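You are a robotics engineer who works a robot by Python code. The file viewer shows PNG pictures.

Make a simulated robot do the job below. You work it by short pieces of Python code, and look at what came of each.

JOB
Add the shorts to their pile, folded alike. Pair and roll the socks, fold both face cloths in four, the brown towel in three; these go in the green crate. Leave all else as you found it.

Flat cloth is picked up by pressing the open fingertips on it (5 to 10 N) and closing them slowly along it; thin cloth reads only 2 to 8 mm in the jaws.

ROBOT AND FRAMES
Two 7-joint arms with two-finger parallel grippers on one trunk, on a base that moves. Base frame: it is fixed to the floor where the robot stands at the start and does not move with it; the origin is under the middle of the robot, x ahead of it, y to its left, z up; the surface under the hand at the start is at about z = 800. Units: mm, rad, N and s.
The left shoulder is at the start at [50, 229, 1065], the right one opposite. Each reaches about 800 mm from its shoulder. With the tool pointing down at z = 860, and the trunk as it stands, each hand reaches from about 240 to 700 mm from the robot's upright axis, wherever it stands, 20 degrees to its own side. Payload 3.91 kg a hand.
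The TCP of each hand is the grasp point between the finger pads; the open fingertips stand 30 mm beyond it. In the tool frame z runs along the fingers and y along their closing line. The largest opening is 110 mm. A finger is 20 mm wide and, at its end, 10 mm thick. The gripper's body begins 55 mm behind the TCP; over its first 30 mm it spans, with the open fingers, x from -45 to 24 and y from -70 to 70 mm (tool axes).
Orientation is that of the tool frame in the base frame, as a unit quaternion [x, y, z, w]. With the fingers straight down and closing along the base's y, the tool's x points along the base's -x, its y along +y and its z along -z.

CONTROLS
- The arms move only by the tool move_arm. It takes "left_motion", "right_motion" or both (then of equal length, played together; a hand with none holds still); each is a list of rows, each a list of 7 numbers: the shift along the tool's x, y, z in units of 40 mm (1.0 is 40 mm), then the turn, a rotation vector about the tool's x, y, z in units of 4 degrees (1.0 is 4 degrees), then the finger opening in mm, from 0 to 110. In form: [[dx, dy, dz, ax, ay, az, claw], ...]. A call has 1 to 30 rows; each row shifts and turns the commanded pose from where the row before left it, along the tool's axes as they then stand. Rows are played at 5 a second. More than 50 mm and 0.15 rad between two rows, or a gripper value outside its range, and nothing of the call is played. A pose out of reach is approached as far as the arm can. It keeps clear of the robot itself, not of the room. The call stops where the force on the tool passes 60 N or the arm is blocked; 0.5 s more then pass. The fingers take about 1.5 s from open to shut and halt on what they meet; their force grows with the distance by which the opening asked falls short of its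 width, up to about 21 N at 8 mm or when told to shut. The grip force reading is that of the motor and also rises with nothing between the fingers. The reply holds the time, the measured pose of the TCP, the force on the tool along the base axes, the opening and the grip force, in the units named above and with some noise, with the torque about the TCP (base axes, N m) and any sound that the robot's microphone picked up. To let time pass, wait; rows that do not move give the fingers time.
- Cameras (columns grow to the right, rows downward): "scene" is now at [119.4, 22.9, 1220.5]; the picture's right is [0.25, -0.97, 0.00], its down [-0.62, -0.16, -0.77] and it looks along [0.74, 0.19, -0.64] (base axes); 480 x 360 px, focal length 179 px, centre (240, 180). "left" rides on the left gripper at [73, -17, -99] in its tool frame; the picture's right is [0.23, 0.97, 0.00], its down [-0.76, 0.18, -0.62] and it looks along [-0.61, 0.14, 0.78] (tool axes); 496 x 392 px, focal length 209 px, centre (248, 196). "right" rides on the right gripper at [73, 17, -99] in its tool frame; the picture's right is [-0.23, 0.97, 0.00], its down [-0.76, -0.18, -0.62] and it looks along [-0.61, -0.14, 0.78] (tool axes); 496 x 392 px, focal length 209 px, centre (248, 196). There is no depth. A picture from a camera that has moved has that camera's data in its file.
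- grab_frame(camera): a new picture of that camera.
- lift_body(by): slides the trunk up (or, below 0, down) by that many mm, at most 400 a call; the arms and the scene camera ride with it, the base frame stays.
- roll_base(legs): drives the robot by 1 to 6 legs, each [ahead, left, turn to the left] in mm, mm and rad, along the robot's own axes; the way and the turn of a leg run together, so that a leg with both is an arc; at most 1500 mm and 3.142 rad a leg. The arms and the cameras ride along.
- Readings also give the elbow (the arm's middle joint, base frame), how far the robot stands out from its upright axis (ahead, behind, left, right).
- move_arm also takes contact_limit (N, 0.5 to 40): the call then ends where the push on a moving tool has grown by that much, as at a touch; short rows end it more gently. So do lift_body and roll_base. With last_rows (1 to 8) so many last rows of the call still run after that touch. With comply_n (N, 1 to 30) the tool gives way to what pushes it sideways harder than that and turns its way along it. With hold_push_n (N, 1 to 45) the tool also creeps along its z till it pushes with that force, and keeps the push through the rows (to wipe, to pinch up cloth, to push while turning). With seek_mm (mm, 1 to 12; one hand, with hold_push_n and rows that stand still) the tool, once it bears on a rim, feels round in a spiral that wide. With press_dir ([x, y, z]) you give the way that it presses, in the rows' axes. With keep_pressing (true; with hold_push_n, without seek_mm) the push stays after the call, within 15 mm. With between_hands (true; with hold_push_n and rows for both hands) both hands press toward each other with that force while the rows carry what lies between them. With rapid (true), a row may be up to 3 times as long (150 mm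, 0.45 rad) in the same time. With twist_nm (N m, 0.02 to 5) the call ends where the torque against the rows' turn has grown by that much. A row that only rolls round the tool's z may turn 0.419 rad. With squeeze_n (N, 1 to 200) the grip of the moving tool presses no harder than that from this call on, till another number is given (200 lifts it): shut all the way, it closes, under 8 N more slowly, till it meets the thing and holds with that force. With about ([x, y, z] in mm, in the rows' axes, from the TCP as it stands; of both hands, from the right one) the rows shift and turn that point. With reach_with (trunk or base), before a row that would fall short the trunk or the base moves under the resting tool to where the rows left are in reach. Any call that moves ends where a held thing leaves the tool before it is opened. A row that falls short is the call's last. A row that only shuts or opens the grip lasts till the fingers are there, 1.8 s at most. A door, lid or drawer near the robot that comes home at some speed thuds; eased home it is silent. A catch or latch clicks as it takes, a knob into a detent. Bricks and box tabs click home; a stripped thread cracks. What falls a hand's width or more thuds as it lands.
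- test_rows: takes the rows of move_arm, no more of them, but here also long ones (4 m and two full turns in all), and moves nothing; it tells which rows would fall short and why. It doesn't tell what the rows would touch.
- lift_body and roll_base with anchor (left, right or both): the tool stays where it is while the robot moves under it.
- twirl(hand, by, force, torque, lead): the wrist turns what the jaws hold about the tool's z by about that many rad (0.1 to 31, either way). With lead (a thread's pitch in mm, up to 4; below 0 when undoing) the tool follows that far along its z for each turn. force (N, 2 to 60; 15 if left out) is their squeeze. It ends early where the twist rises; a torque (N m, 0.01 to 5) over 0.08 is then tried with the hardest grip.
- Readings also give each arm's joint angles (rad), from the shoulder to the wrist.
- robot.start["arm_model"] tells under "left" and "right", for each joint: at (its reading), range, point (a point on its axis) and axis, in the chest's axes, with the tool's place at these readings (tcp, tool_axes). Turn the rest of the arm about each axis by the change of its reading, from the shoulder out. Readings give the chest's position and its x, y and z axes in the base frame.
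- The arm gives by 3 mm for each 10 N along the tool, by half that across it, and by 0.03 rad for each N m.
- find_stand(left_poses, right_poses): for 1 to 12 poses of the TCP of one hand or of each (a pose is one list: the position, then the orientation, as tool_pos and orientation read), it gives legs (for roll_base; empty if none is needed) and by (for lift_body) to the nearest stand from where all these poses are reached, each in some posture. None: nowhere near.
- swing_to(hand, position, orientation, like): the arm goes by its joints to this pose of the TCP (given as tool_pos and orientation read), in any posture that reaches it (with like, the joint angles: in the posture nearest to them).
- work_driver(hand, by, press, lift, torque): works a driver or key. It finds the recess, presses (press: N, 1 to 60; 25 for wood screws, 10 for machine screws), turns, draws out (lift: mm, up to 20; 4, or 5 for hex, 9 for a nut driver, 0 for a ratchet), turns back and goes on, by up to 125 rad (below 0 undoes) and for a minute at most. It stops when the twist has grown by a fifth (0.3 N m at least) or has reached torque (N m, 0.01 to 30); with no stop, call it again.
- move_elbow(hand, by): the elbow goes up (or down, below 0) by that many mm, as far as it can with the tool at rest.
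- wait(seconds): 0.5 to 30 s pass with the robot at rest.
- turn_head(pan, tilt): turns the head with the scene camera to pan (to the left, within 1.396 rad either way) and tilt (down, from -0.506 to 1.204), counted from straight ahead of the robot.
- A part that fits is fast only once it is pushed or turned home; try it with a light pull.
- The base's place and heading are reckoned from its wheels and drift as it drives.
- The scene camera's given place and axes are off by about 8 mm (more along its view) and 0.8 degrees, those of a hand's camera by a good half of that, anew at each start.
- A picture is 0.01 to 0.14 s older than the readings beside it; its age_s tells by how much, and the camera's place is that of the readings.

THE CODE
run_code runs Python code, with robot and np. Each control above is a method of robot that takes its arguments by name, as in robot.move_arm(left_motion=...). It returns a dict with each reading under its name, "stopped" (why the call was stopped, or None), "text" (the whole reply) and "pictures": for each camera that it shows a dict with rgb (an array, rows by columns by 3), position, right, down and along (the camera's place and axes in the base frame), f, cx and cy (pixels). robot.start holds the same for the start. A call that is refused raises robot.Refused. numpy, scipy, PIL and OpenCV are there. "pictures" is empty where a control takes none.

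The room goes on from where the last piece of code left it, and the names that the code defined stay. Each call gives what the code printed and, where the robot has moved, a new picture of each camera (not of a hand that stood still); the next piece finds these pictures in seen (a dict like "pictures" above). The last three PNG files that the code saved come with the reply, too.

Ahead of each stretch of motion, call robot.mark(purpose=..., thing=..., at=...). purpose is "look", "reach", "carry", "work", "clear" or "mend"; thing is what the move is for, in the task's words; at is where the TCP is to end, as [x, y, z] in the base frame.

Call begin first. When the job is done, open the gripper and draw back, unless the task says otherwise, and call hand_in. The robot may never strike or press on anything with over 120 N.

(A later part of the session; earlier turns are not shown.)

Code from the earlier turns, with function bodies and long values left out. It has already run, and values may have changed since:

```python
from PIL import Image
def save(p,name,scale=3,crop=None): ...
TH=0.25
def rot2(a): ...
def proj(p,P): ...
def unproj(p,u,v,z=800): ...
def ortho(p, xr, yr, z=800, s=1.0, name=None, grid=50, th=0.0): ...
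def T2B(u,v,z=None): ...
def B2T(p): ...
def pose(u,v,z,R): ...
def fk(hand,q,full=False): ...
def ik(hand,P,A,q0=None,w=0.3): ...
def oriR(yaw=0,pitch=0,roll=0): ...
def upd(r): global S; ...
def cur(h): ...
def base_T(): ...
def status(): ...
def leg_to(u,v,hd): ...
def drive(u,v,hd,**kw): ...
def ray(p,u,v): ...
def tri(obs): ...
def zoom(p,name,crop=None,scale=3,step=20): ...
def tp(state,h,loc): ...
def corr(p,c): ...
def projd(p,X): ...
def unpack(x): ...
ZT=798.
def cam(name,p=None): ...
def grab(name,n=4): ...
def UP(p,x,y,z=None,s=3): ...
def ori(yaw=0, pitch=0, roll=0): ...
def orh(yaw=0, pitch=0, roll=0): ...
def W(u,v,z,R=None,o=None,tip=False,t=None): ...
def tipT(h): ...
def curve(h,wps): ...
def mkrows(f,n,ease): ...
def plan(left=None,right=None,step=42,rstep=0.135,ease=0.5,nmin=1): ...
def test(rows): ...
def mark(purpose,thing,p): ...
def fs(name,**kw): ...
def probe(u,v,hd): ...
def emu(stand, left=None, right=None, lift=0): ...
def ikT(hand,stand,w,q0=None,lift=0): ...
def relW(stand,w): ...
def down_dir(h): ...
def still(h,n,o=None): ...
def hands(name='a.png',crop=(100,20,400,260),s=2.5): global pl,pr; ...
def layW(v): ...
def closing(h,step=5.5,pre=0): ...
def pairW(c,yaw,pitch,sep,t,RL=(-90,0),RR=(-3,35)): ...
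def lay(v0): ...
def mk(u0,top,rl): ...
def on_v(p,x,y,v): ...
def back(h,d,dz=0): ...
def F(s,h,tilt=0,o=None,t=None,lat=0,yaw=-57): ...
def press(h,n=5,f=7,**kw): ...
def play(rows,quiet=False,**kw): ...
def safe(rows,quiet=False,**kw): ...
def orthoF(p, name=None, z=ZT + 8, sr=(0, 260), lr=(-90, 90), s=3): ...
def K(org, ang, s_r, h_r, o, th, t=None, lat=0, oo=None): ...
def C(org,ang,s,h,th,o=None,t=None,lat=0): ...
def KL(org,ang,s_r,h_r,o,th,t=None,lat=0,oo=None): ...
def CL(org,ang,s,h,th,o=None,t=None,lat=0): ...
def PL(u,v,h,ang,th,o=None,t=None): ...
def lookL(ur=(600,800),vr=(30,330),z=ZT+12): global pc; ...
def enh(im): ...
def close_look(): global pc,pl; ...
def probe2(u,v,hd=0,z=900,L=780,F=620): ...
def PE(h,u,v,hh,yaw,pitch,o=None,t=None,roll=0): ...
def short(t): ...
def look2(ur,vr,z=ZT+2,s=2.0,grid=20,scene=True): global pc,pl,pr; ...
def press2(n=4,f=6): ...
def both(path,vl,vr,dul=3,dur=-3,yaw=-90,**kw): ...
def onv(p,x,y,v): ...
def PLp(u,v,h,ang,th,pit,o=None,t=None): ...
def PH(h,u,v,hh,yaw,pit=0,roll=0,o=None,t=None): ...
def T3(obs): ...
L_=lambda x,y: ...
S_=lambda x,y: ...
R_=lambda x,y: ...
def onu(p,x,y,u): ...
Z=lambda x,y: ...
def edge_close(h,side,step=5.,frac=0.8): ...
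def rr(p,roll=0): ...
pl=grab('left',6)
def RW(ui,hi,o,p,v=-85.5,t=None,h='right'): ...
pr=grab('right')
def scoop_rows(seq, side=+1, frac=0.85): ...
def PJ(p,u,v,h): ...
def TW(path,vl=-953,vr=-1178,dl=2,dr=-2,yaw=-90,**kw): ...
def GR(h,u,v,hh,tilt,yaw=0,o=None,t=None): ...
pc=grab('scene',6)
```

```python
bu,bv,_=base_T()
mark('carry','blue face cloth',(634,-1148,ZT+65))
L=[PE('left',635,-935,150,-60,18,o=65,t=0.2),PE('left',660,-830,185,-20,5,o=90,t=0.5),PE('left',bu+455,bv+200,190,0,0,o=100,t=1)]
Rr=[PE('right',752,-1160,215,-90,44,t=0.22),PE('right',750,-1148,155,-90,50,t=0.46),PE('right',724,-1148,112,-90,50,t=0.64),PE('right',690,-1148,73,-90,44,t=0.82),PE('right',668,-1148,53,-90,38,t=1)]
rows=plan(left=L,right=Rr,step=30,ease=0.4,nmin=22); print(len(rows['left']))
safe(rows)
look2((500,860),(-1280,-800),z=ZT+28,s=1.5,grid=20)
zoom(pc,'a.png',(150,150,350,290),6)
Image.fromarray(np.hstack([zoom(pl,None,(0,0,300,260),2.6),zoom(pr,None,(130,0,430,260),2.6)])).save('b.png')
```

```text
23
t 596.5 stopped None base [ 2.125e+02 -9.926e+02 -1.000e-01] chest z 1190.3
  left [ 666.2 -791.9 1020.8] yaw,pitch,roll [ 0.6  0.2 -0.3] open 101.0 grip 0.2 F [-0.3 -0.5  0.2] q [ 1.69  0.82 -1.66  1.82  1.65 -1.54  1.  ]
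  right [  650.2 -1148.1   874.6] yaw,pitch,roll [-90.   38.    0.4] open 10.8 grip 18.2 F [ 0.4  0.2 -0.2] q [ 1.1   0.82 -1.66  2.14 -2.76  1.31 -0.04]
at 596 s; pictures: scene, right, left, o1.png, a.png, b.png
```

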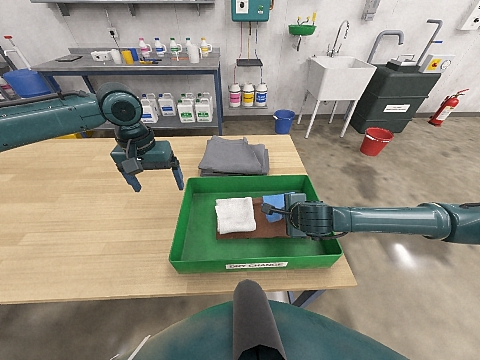

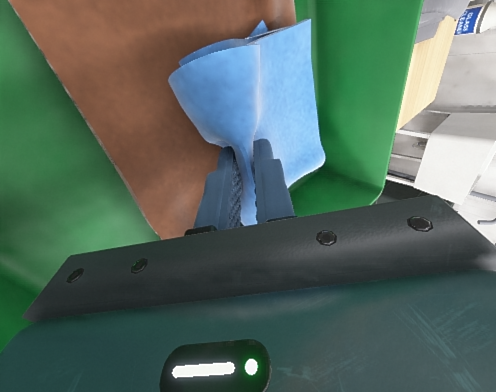

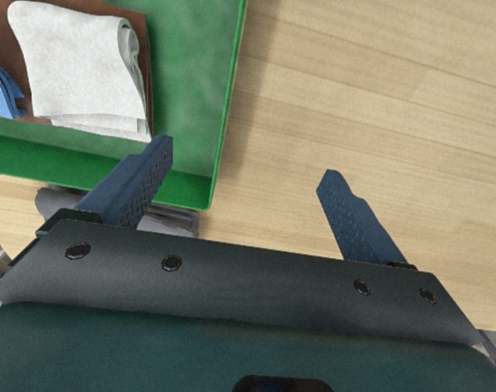

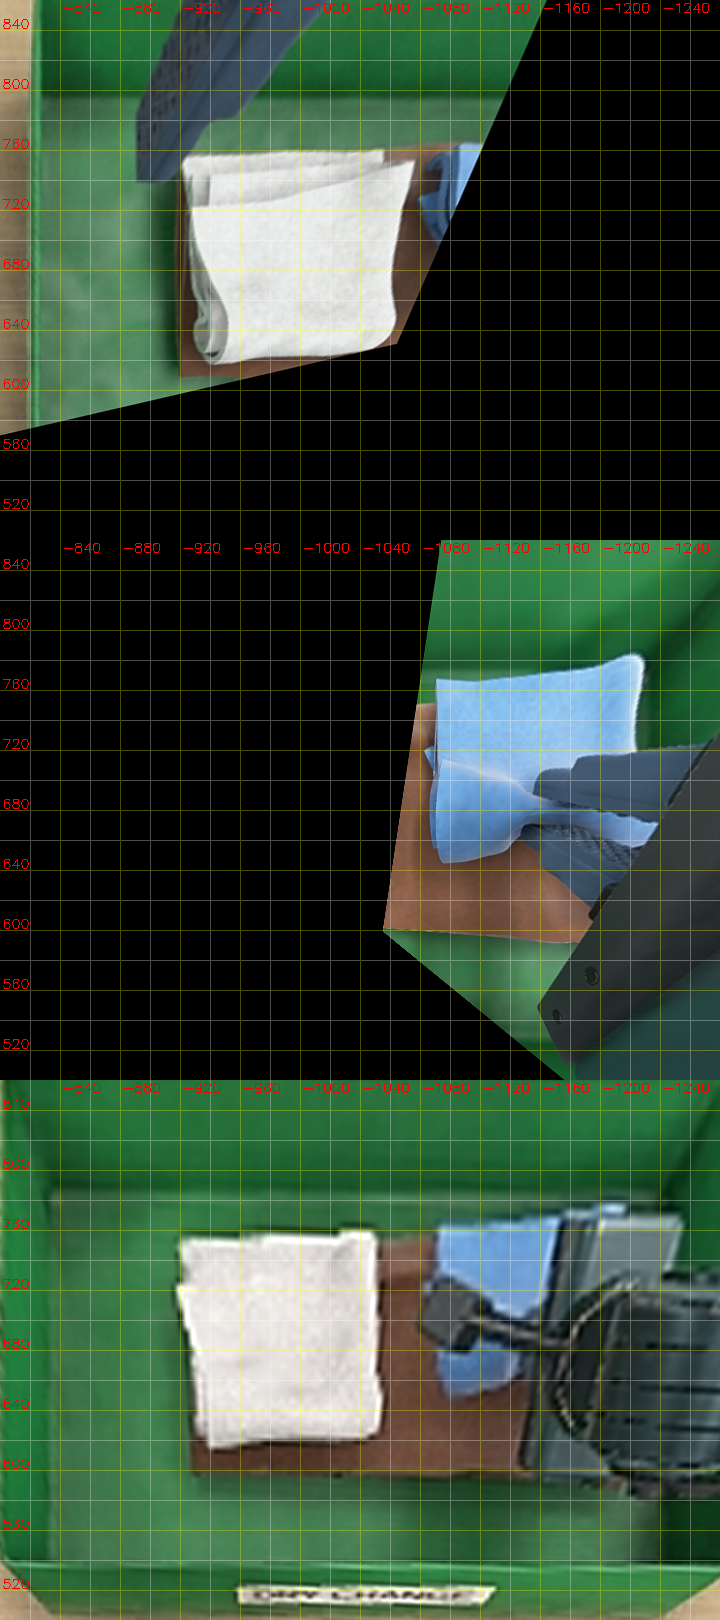

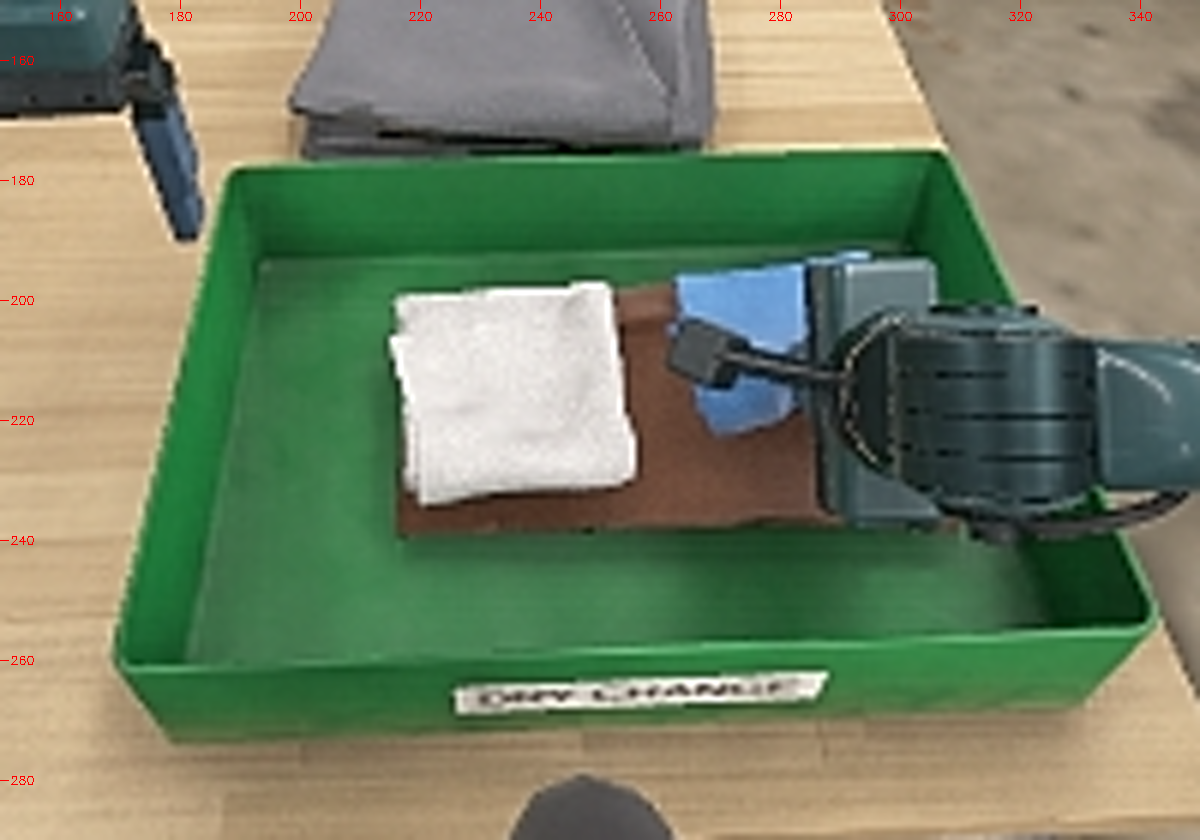

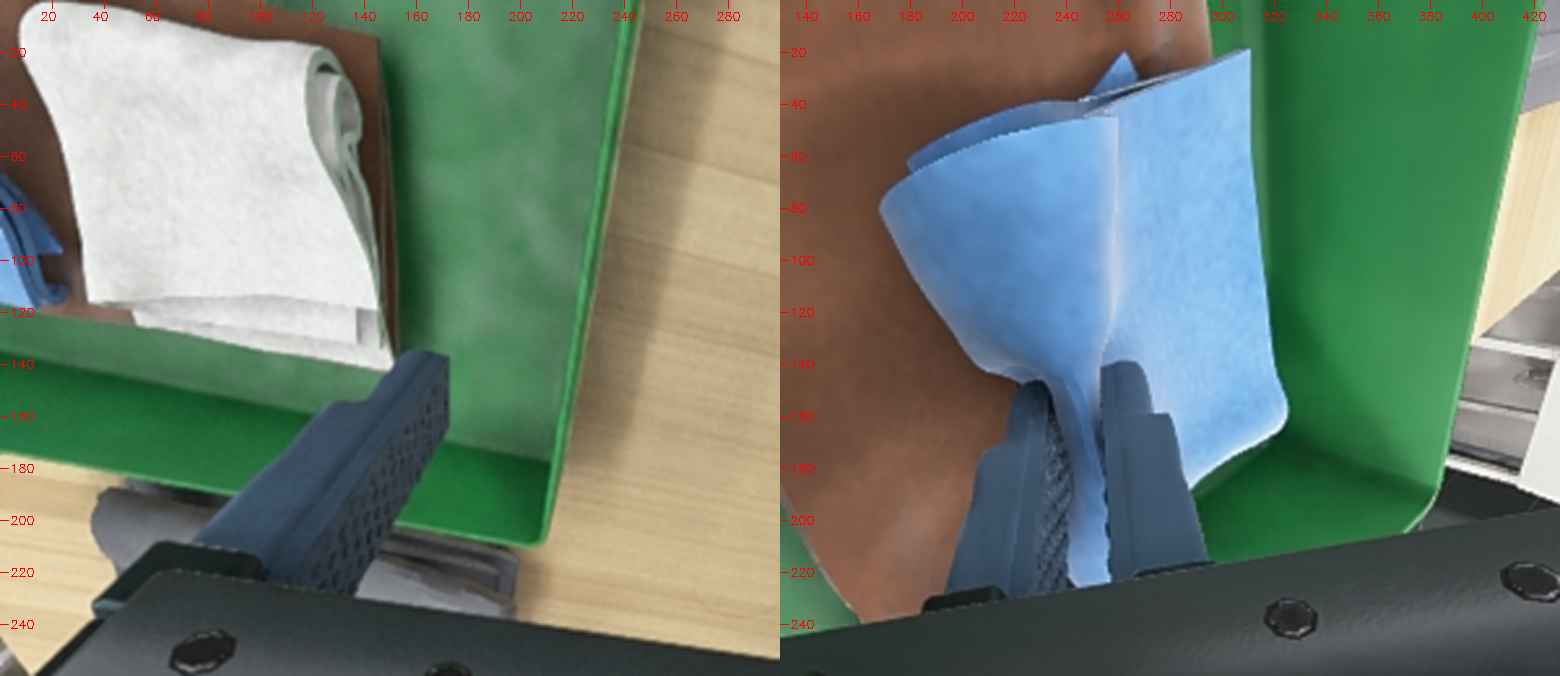

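```python
pl=grab('left',8); pr=grab('right',8)
zoom(pl,'a.png',(0,0,165,150),7)
zoom(pr,'b.png',(160,0,330,120),7)
print(T3([(pl,24,97),(pr,262,19)]))
print(T3([(pl,4,116),(pr,311,18)]))
```

```text
(array([  728.9, -1082.9,    21.4]), [(np.float64(1.3), np.float64(-1.7)), (np.float64(4.0), np.float64(0.5))])
(array([  747. , -1090.3,    48.6]), [(np.float64(2.4), np.float64(-1.9)), (np.float64(5.2), np.float64(1.1))])
at 596 s; pictures: a.png, b.png
```

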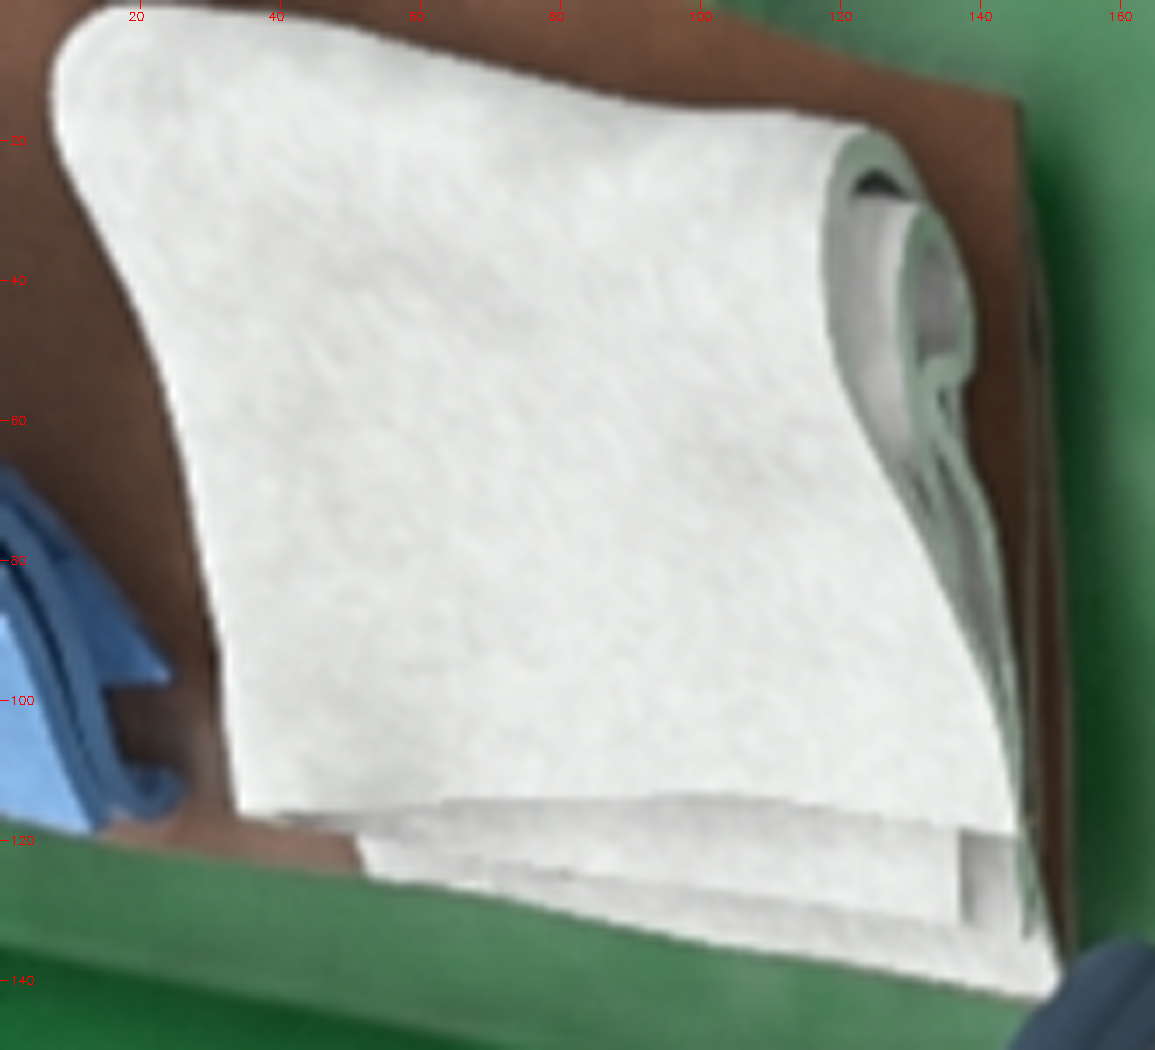

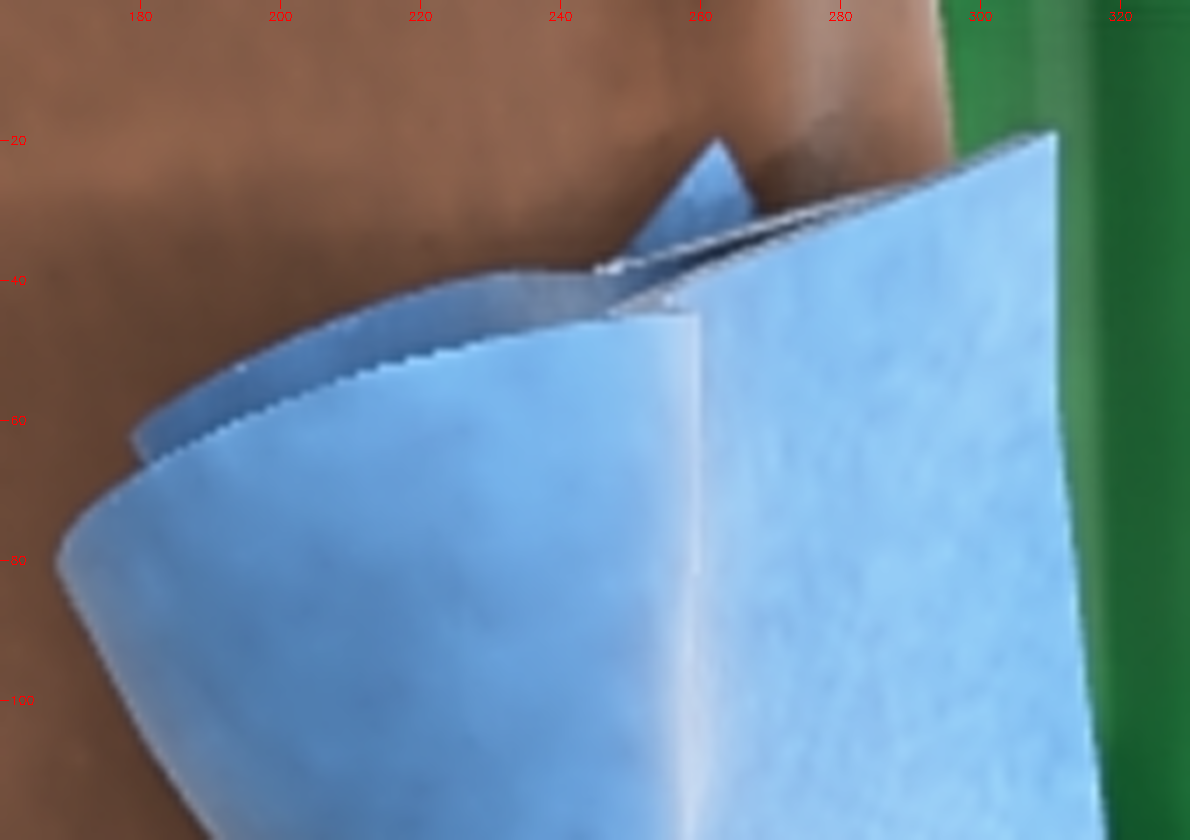

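```python
safe(plan(right=[PE('right',656,-1148,44,-90,34,t=0.6),PE('right',647,-1148,38,-90,32,t=1)],step=10,ease=0.3),quiet=True)
mark('clear','blue face cloth',(610,-1148,ZT+125))
safe(plan(right=[PE('right',647,-1148,40,-90,32,o=24,t=0.2),PE('right',645,-1148,45,-90,31,o=42,t=0.42),PE('right',630,-1148,68,-90,30,o=44,t=0.75),PE('right',622,-1148,100,-90,26,o=46,t=1)],step=14,ease=0.2,nmin=11))
look2((500,860),(-1280,-800),z=ZT+28,s=1.5,grid=20)
zoom(pc,'a.png',(150,150,350,290),6)
Image.fromarray(np.hstack([zoom(pl,None,(0,0,300,260),2.6),zoom(pr,None,(130,0,430,260),2.6)])).save('b.png')
```

```text
t 600.0 stopped None base [ 2.124e+02 -9.926e+02 -1.000e-01] chest z 1190.3
  left [ 666.1 -792.1 1020.8] yaw,pitch,roll [ 0.6  0.3 -0.2] open 101.0 grip 0.1 F [-0.4 -0.3  0.2] q [ 1.69  0.82 -1.66  1.82  1.65 -1.54  1.  ]
  right [  609.3 -1148.1   924.7] yaw,pitch,roll [-90.4  26.1  -0.2] open 45.1 grip 0.0 F [ 0.4  0.2 -0.1] q [ 1.2   0.84 -1.54  2.28 -2.37  1.49 -0.1 ]
at 600 s; pictures: scene, right, o1.png, a.png, b.png
```

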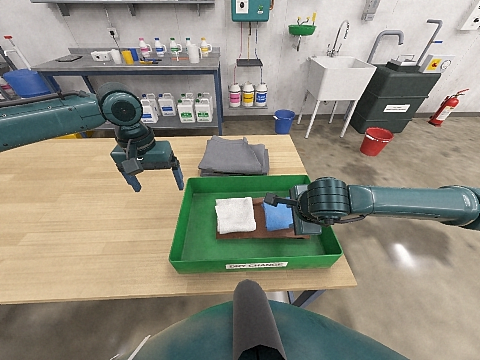

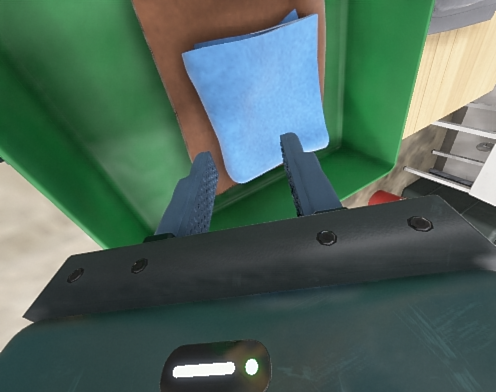

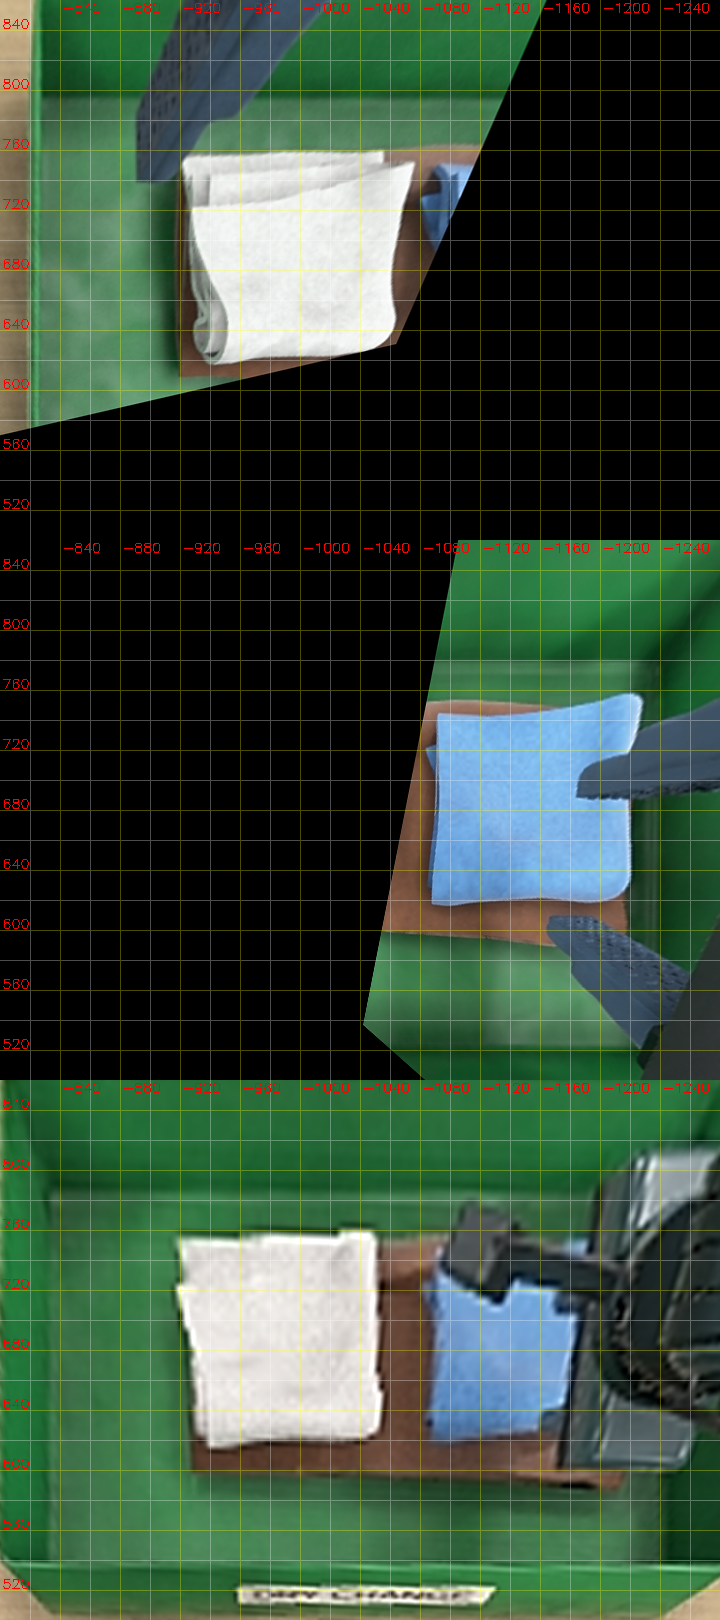

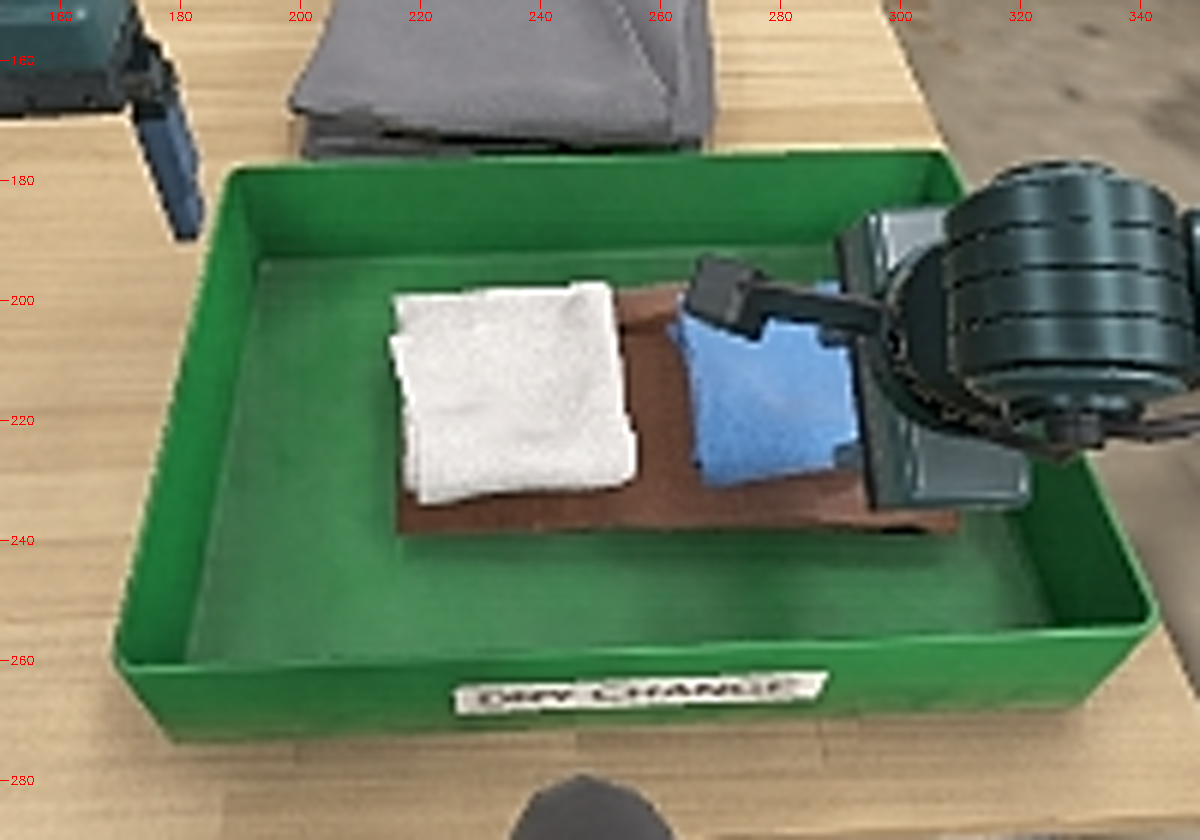

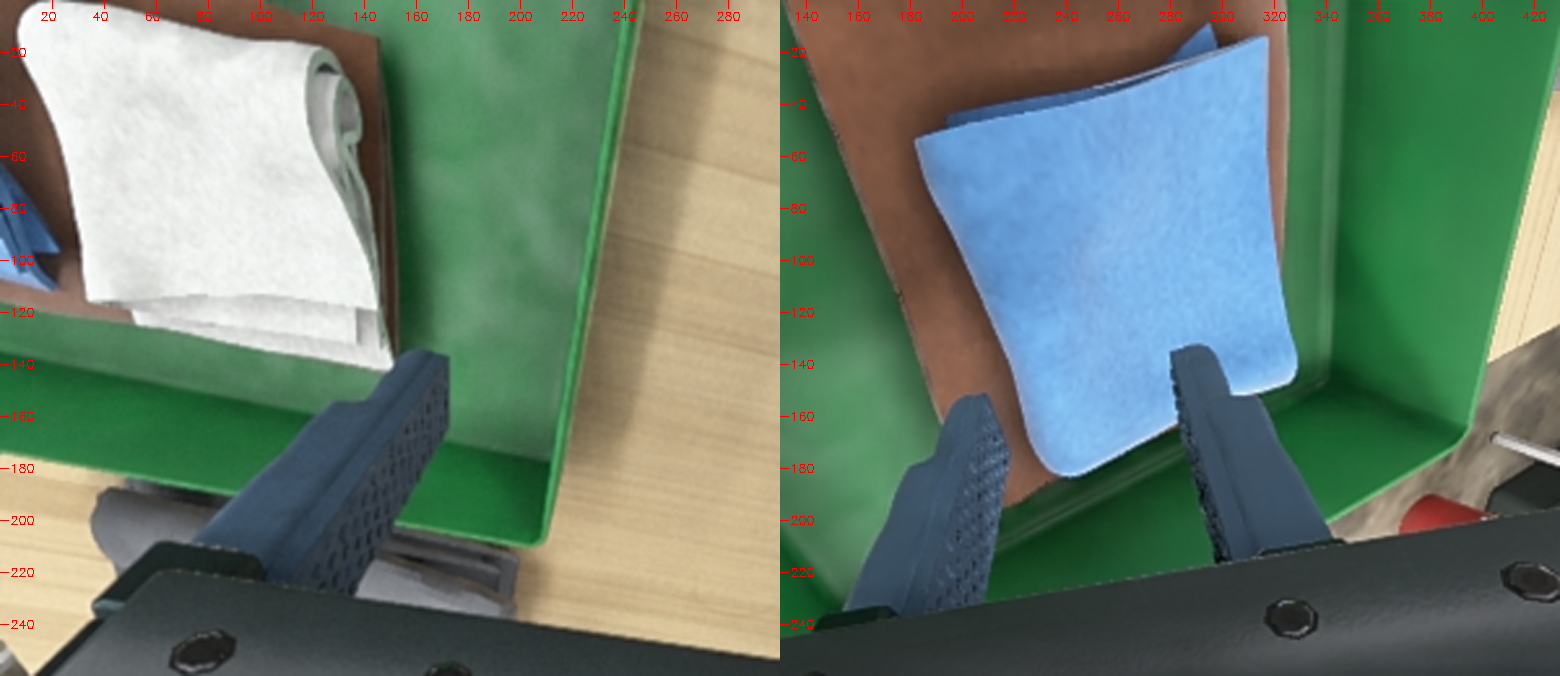

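```python
mark('clear','blue face cloth',(612,-1190,ZT+220))
safe(plan(right=[PE('right',620,-1190,190,-90,15,o=50)],step=30),quiet=True)
pc=grab('scene',8); ortho(pc,(500,860),(-1280,-800),z=ZT+25,s=2.2,th=TH,grid=20,name='c.png')
mark('reach','rolled socks',(680,265,ZT+220))
drive(222,45,0)
look2((570,810),(160,400),z=ZT+20,s=2.4,grid=20)
zoom(pl,'a.png',(150,0,350,200),5)
zoom(pc,'b.png',(100,150,260,290),6)
```

```text
t 611.0 stopped None base [238.9  71.6  -2.6] chest z 1188.4
  left [ 703.8  254.7 1020.5] yaw,pitch,roll [-1.8  0.3 -0.2] open 101.0 grip 0.0 F [-0.1  0.   0. ] q [ 1.69  0.83 -1.66  1.82  1.65 -1.55  1.  ]
  right [ 634.1 -139.9 1016.4] yaw,pitch,roll [-91.9  14.9  -0.7] open 51.3 grip 0.1 F [0.3 0.2 0. ] q [ 1.44  0.96 -1.38  2.23 -1.83  1.6  -0.34]
at 611 s; pictures: scene, right, left, o1.png, a.png, b.png
```

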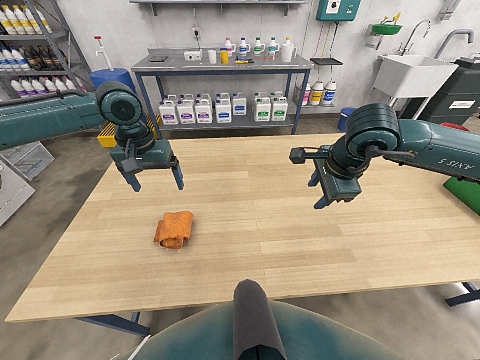

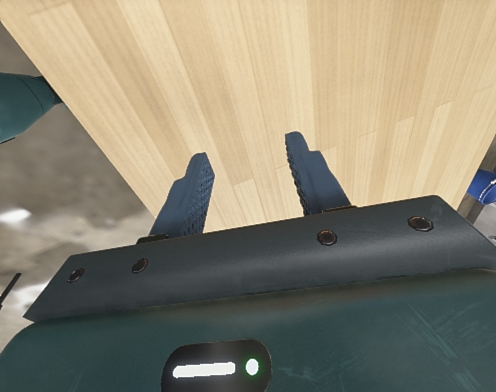

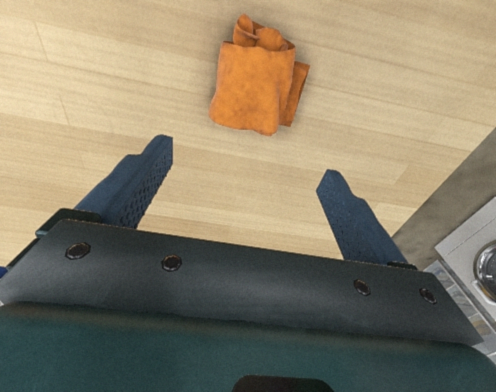

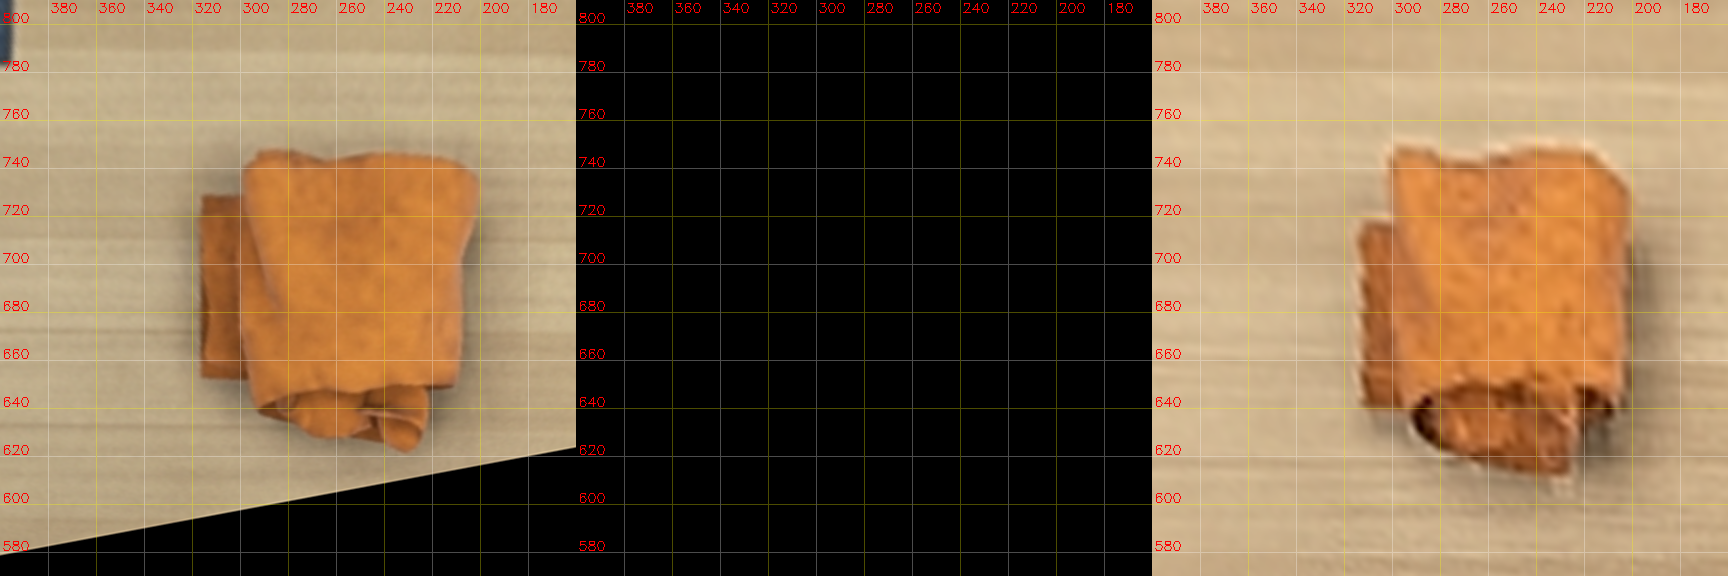

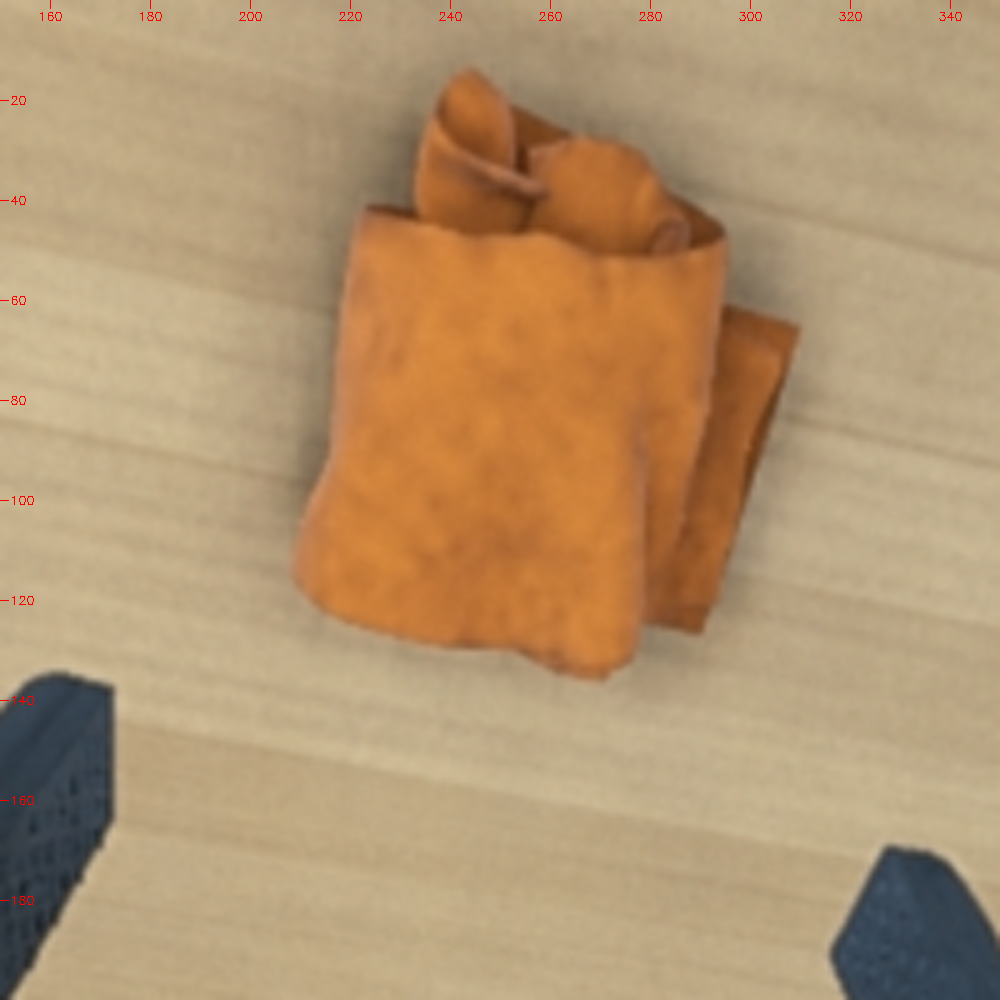

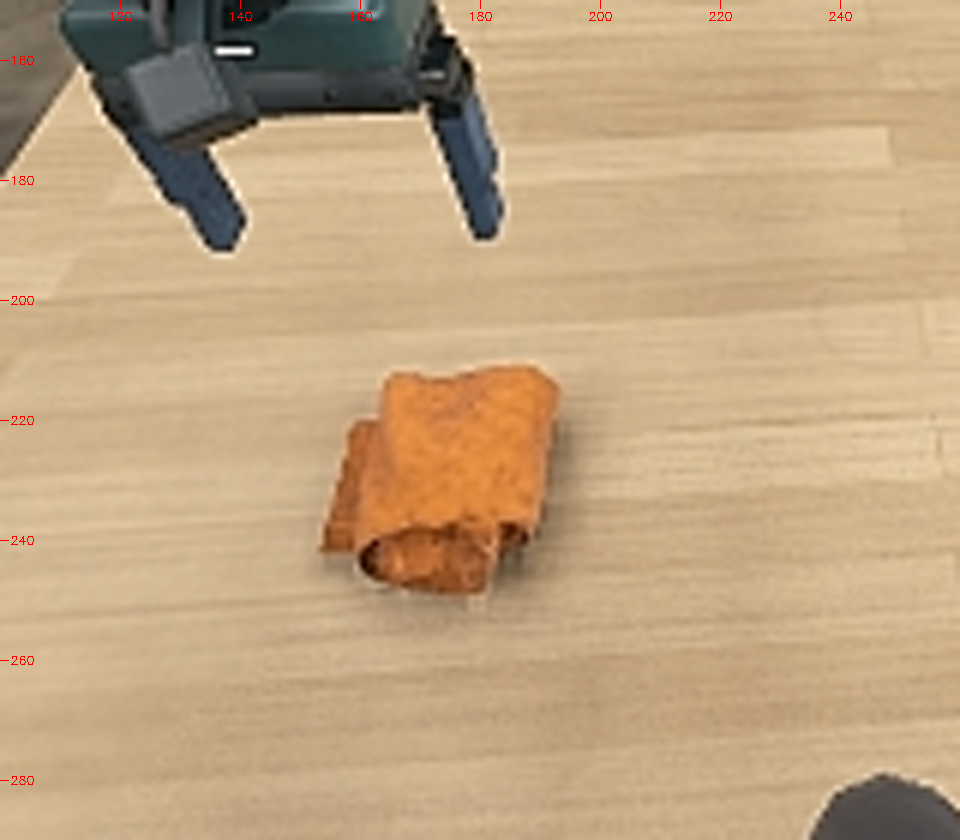

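```python
for t0,t1 in ((35,42),(32,38)):
    seq=[GR('left',690,215,90,t0-5,o=62),GR('left',688,225,25,t0,o=62),GR('left',688,240,15,t1,o=62),GR('left',688,260,180,t1,o=62)]
    print(t0,t1,short(emu(tuple(base_T()),left=seq)))
for st in [(215,-1000,0),(215,-1050,0)]:
    seq=[GR('left',600,-860,170,38),GR('left',600,-860,80,38),GR('left',600,-895,28,38),GR('left',600,-930,70,36),GR('left',640,-930,150,10)]
    print(st,short(emu(st,left=seq)))
```

```text
35 42 every row is in reach
32 38 every row is in reach
(215, -1000, 0) every row is in reach
(215, -1050, 0) every row is in reach
at 611 s; pictures: scene
```

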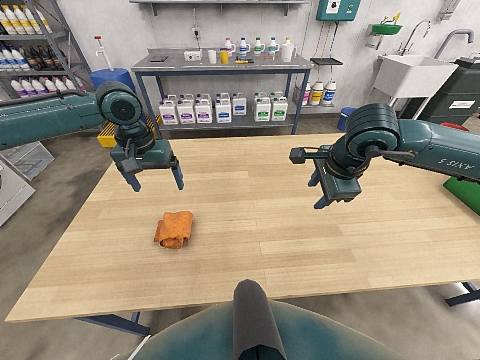

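```python
mark('reach','rolled socks',(688,210,ZT+50))
safe(plan(left=[GR('left',692,222,85,27,yaw=-1,o=66,t=0.68),GR('left',688,226,27,33,yaw=-1,o=64,t=1)],step=28))
pl=grab('left'); zoom(pl,'a.png',(130,20,400,260),4)
```

```text
t 613.2 stopped None base [238.9  71.5  -2.6] chest z 1190.7
  left [686.9 209.3 853.9] yaw,pitch,roll [-1.2  0.9 33. ] open 63.8 grip 0.1 F [1.  1.1 0.7] q [ 1.45  0.31 -1.99  1.54  1.31 -1.68  1.34]
  right [ 634.  -140.2 1016.4] yaw,pitch,roll [-91.9  14.9  -0.7] open 51.3 grip 0.1 F [-0.   0.3  0. ] q [ 1.43  0.96 -1.38  2.23 -1.84  1.6  -0.34]
at 613 s; pictures: scene, left, a.png
```

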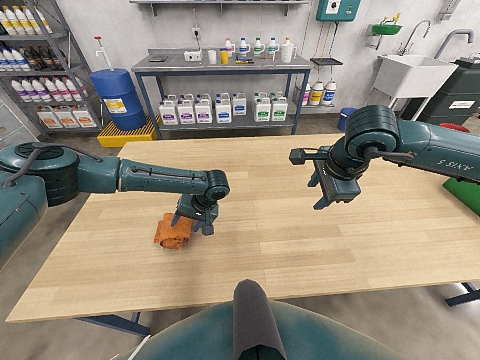

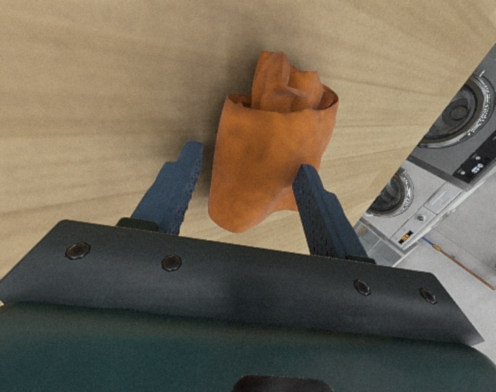

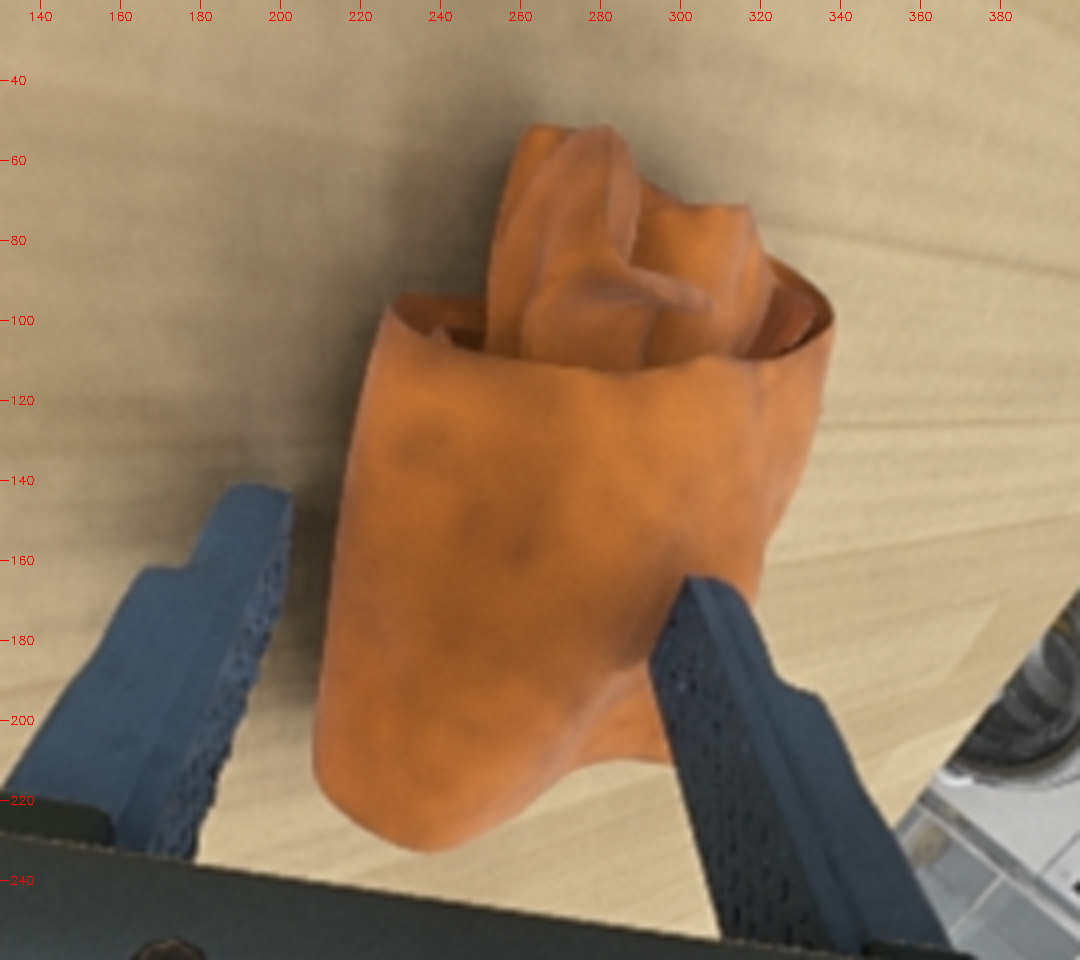

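```python
press('left',4,4)
rows=scoop_rows([(64,33),(58,33),(52,33),(46,34),(40,35),(34,36.5),(28,38),(22,39)],frac=0.95)
play({'left':rows},hold_push_n=5)
pl=grab('left'); zoom(pl,'a.png',(130,20,400,260),4)
pc=grab('scene',6); zoom(pc,'b.png',(120,170,240,270),8)
```

```text
pressed left [687.8 229.  822.9] [0.7, -0.4, 5.5]
t 617.9 stopped None base [238.9  71.5  -2.6] chest z 1190.7
  left [688.4 228.3 836.8] yaw,pitch,roll [-1.1  0.8 39. ] open 12.8 grip 19.7 F [1.7 0.7 5.8] q [ 1.42  0.28 -2.04  1.48  1.27 -1.71  1.33]
  right [ 633.8 -140.4 1016.3] yaw,pitch,roll [-91.9  14.9  -0.7] open 51.3 grip 0.0 F [0.  0.4 0. ] q [ 1.43  0.96 -1.38  2.23 -1.84  1.6  -0.34]
at 619 s; pictures: scene, left, a.png, b.png
```

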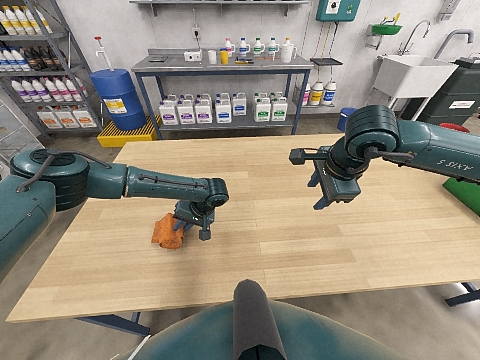

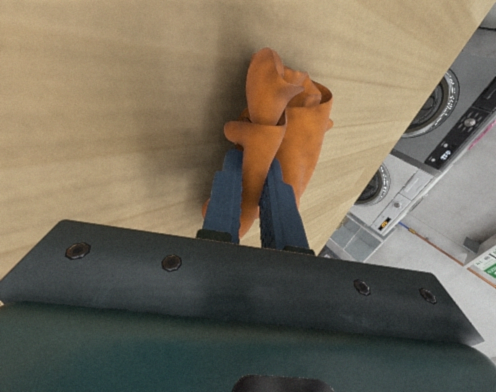

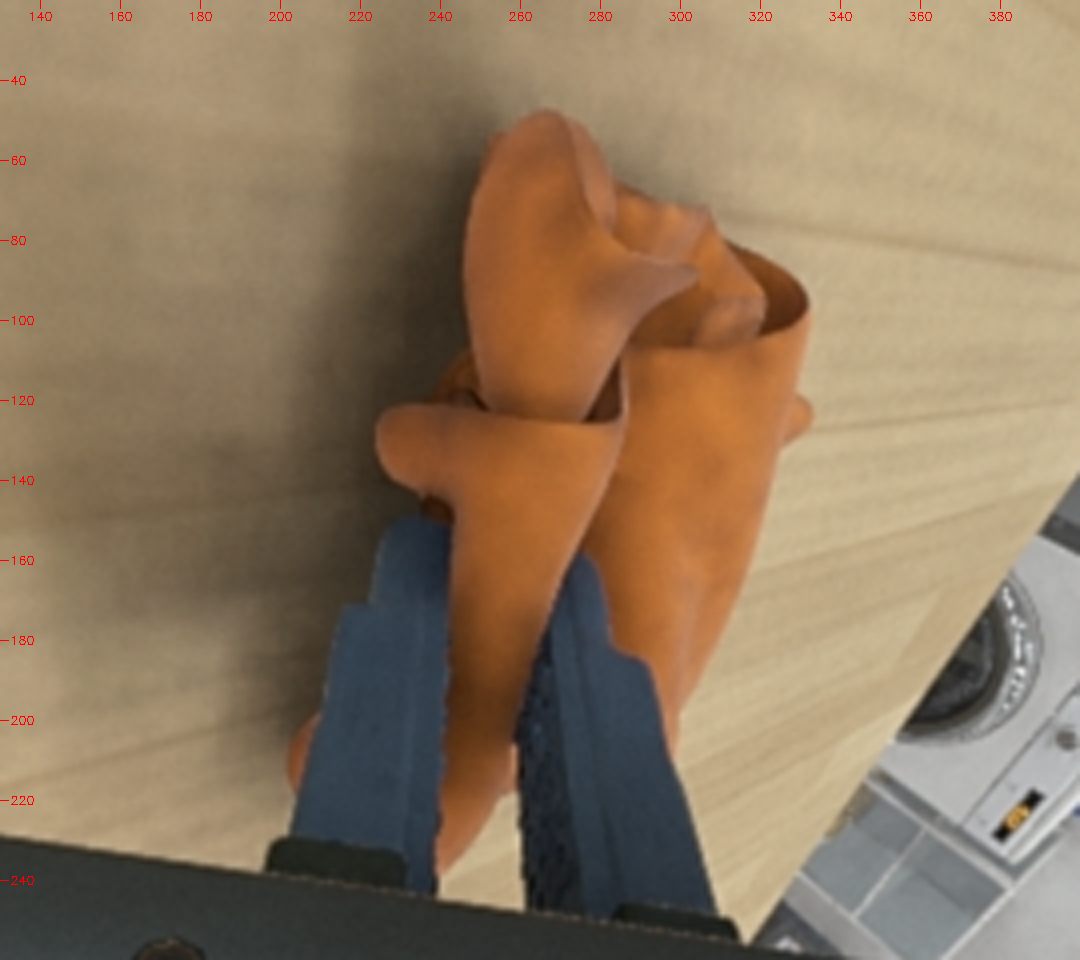

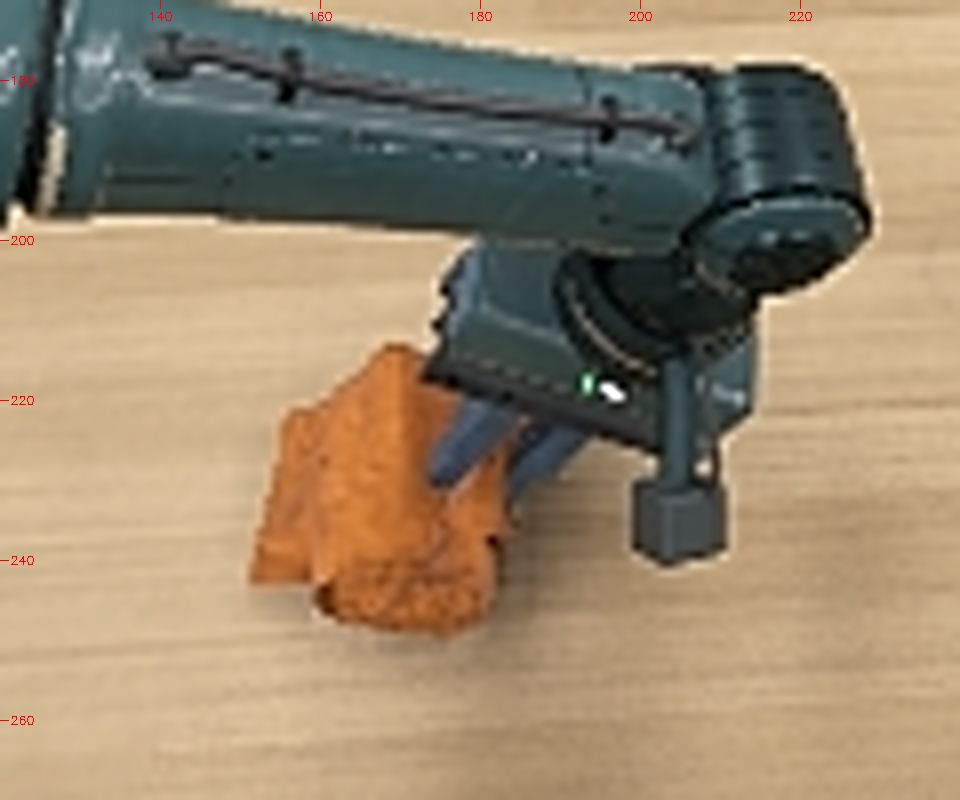

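```python
mark('carry','rolled socks',(660,240,ZT+235))
safe(plan(left=[GR('left',688,258,60,39,yaw=-1,t=0.35),GR('left',665,262,210,35,yaw=-2,t=1)],step=24))
pl=grab('left'); zoom(pl,'a.png',(130,20,400,260),4)
pc=grab('scene',6); zoom(pc,'b.png',(90,140,230,260),8)
pr=grab('right'); Image.fromarray(pr['rgb']).save('c.png')
```

```text
t 621.6 stopped None base [238.9  71.5  -2.6] chest z 1187.9
  left [ 664.3  245.7 1034.4] yaw,pitch,roll [-2.8  1.3 34.8] open 12.3 grip 18.9 F [ 1.3  0.9 -0.5] q [ 2.    0.44 -2.07  1.87  1.7  -1.77  1.29]
  right [ 634.2 -140.3 1016.4] yaw,pitch,roll [-91.9  14.9  -0.7] open 51.3 grip 0.0 F [ 0.2  0.  -0.1] q [ 1.44  0.96 -1.38  2.23 -1.83  1.6  -0.34]
at 623 s; pictures: scene, left, a.png, b.png, c.png
```

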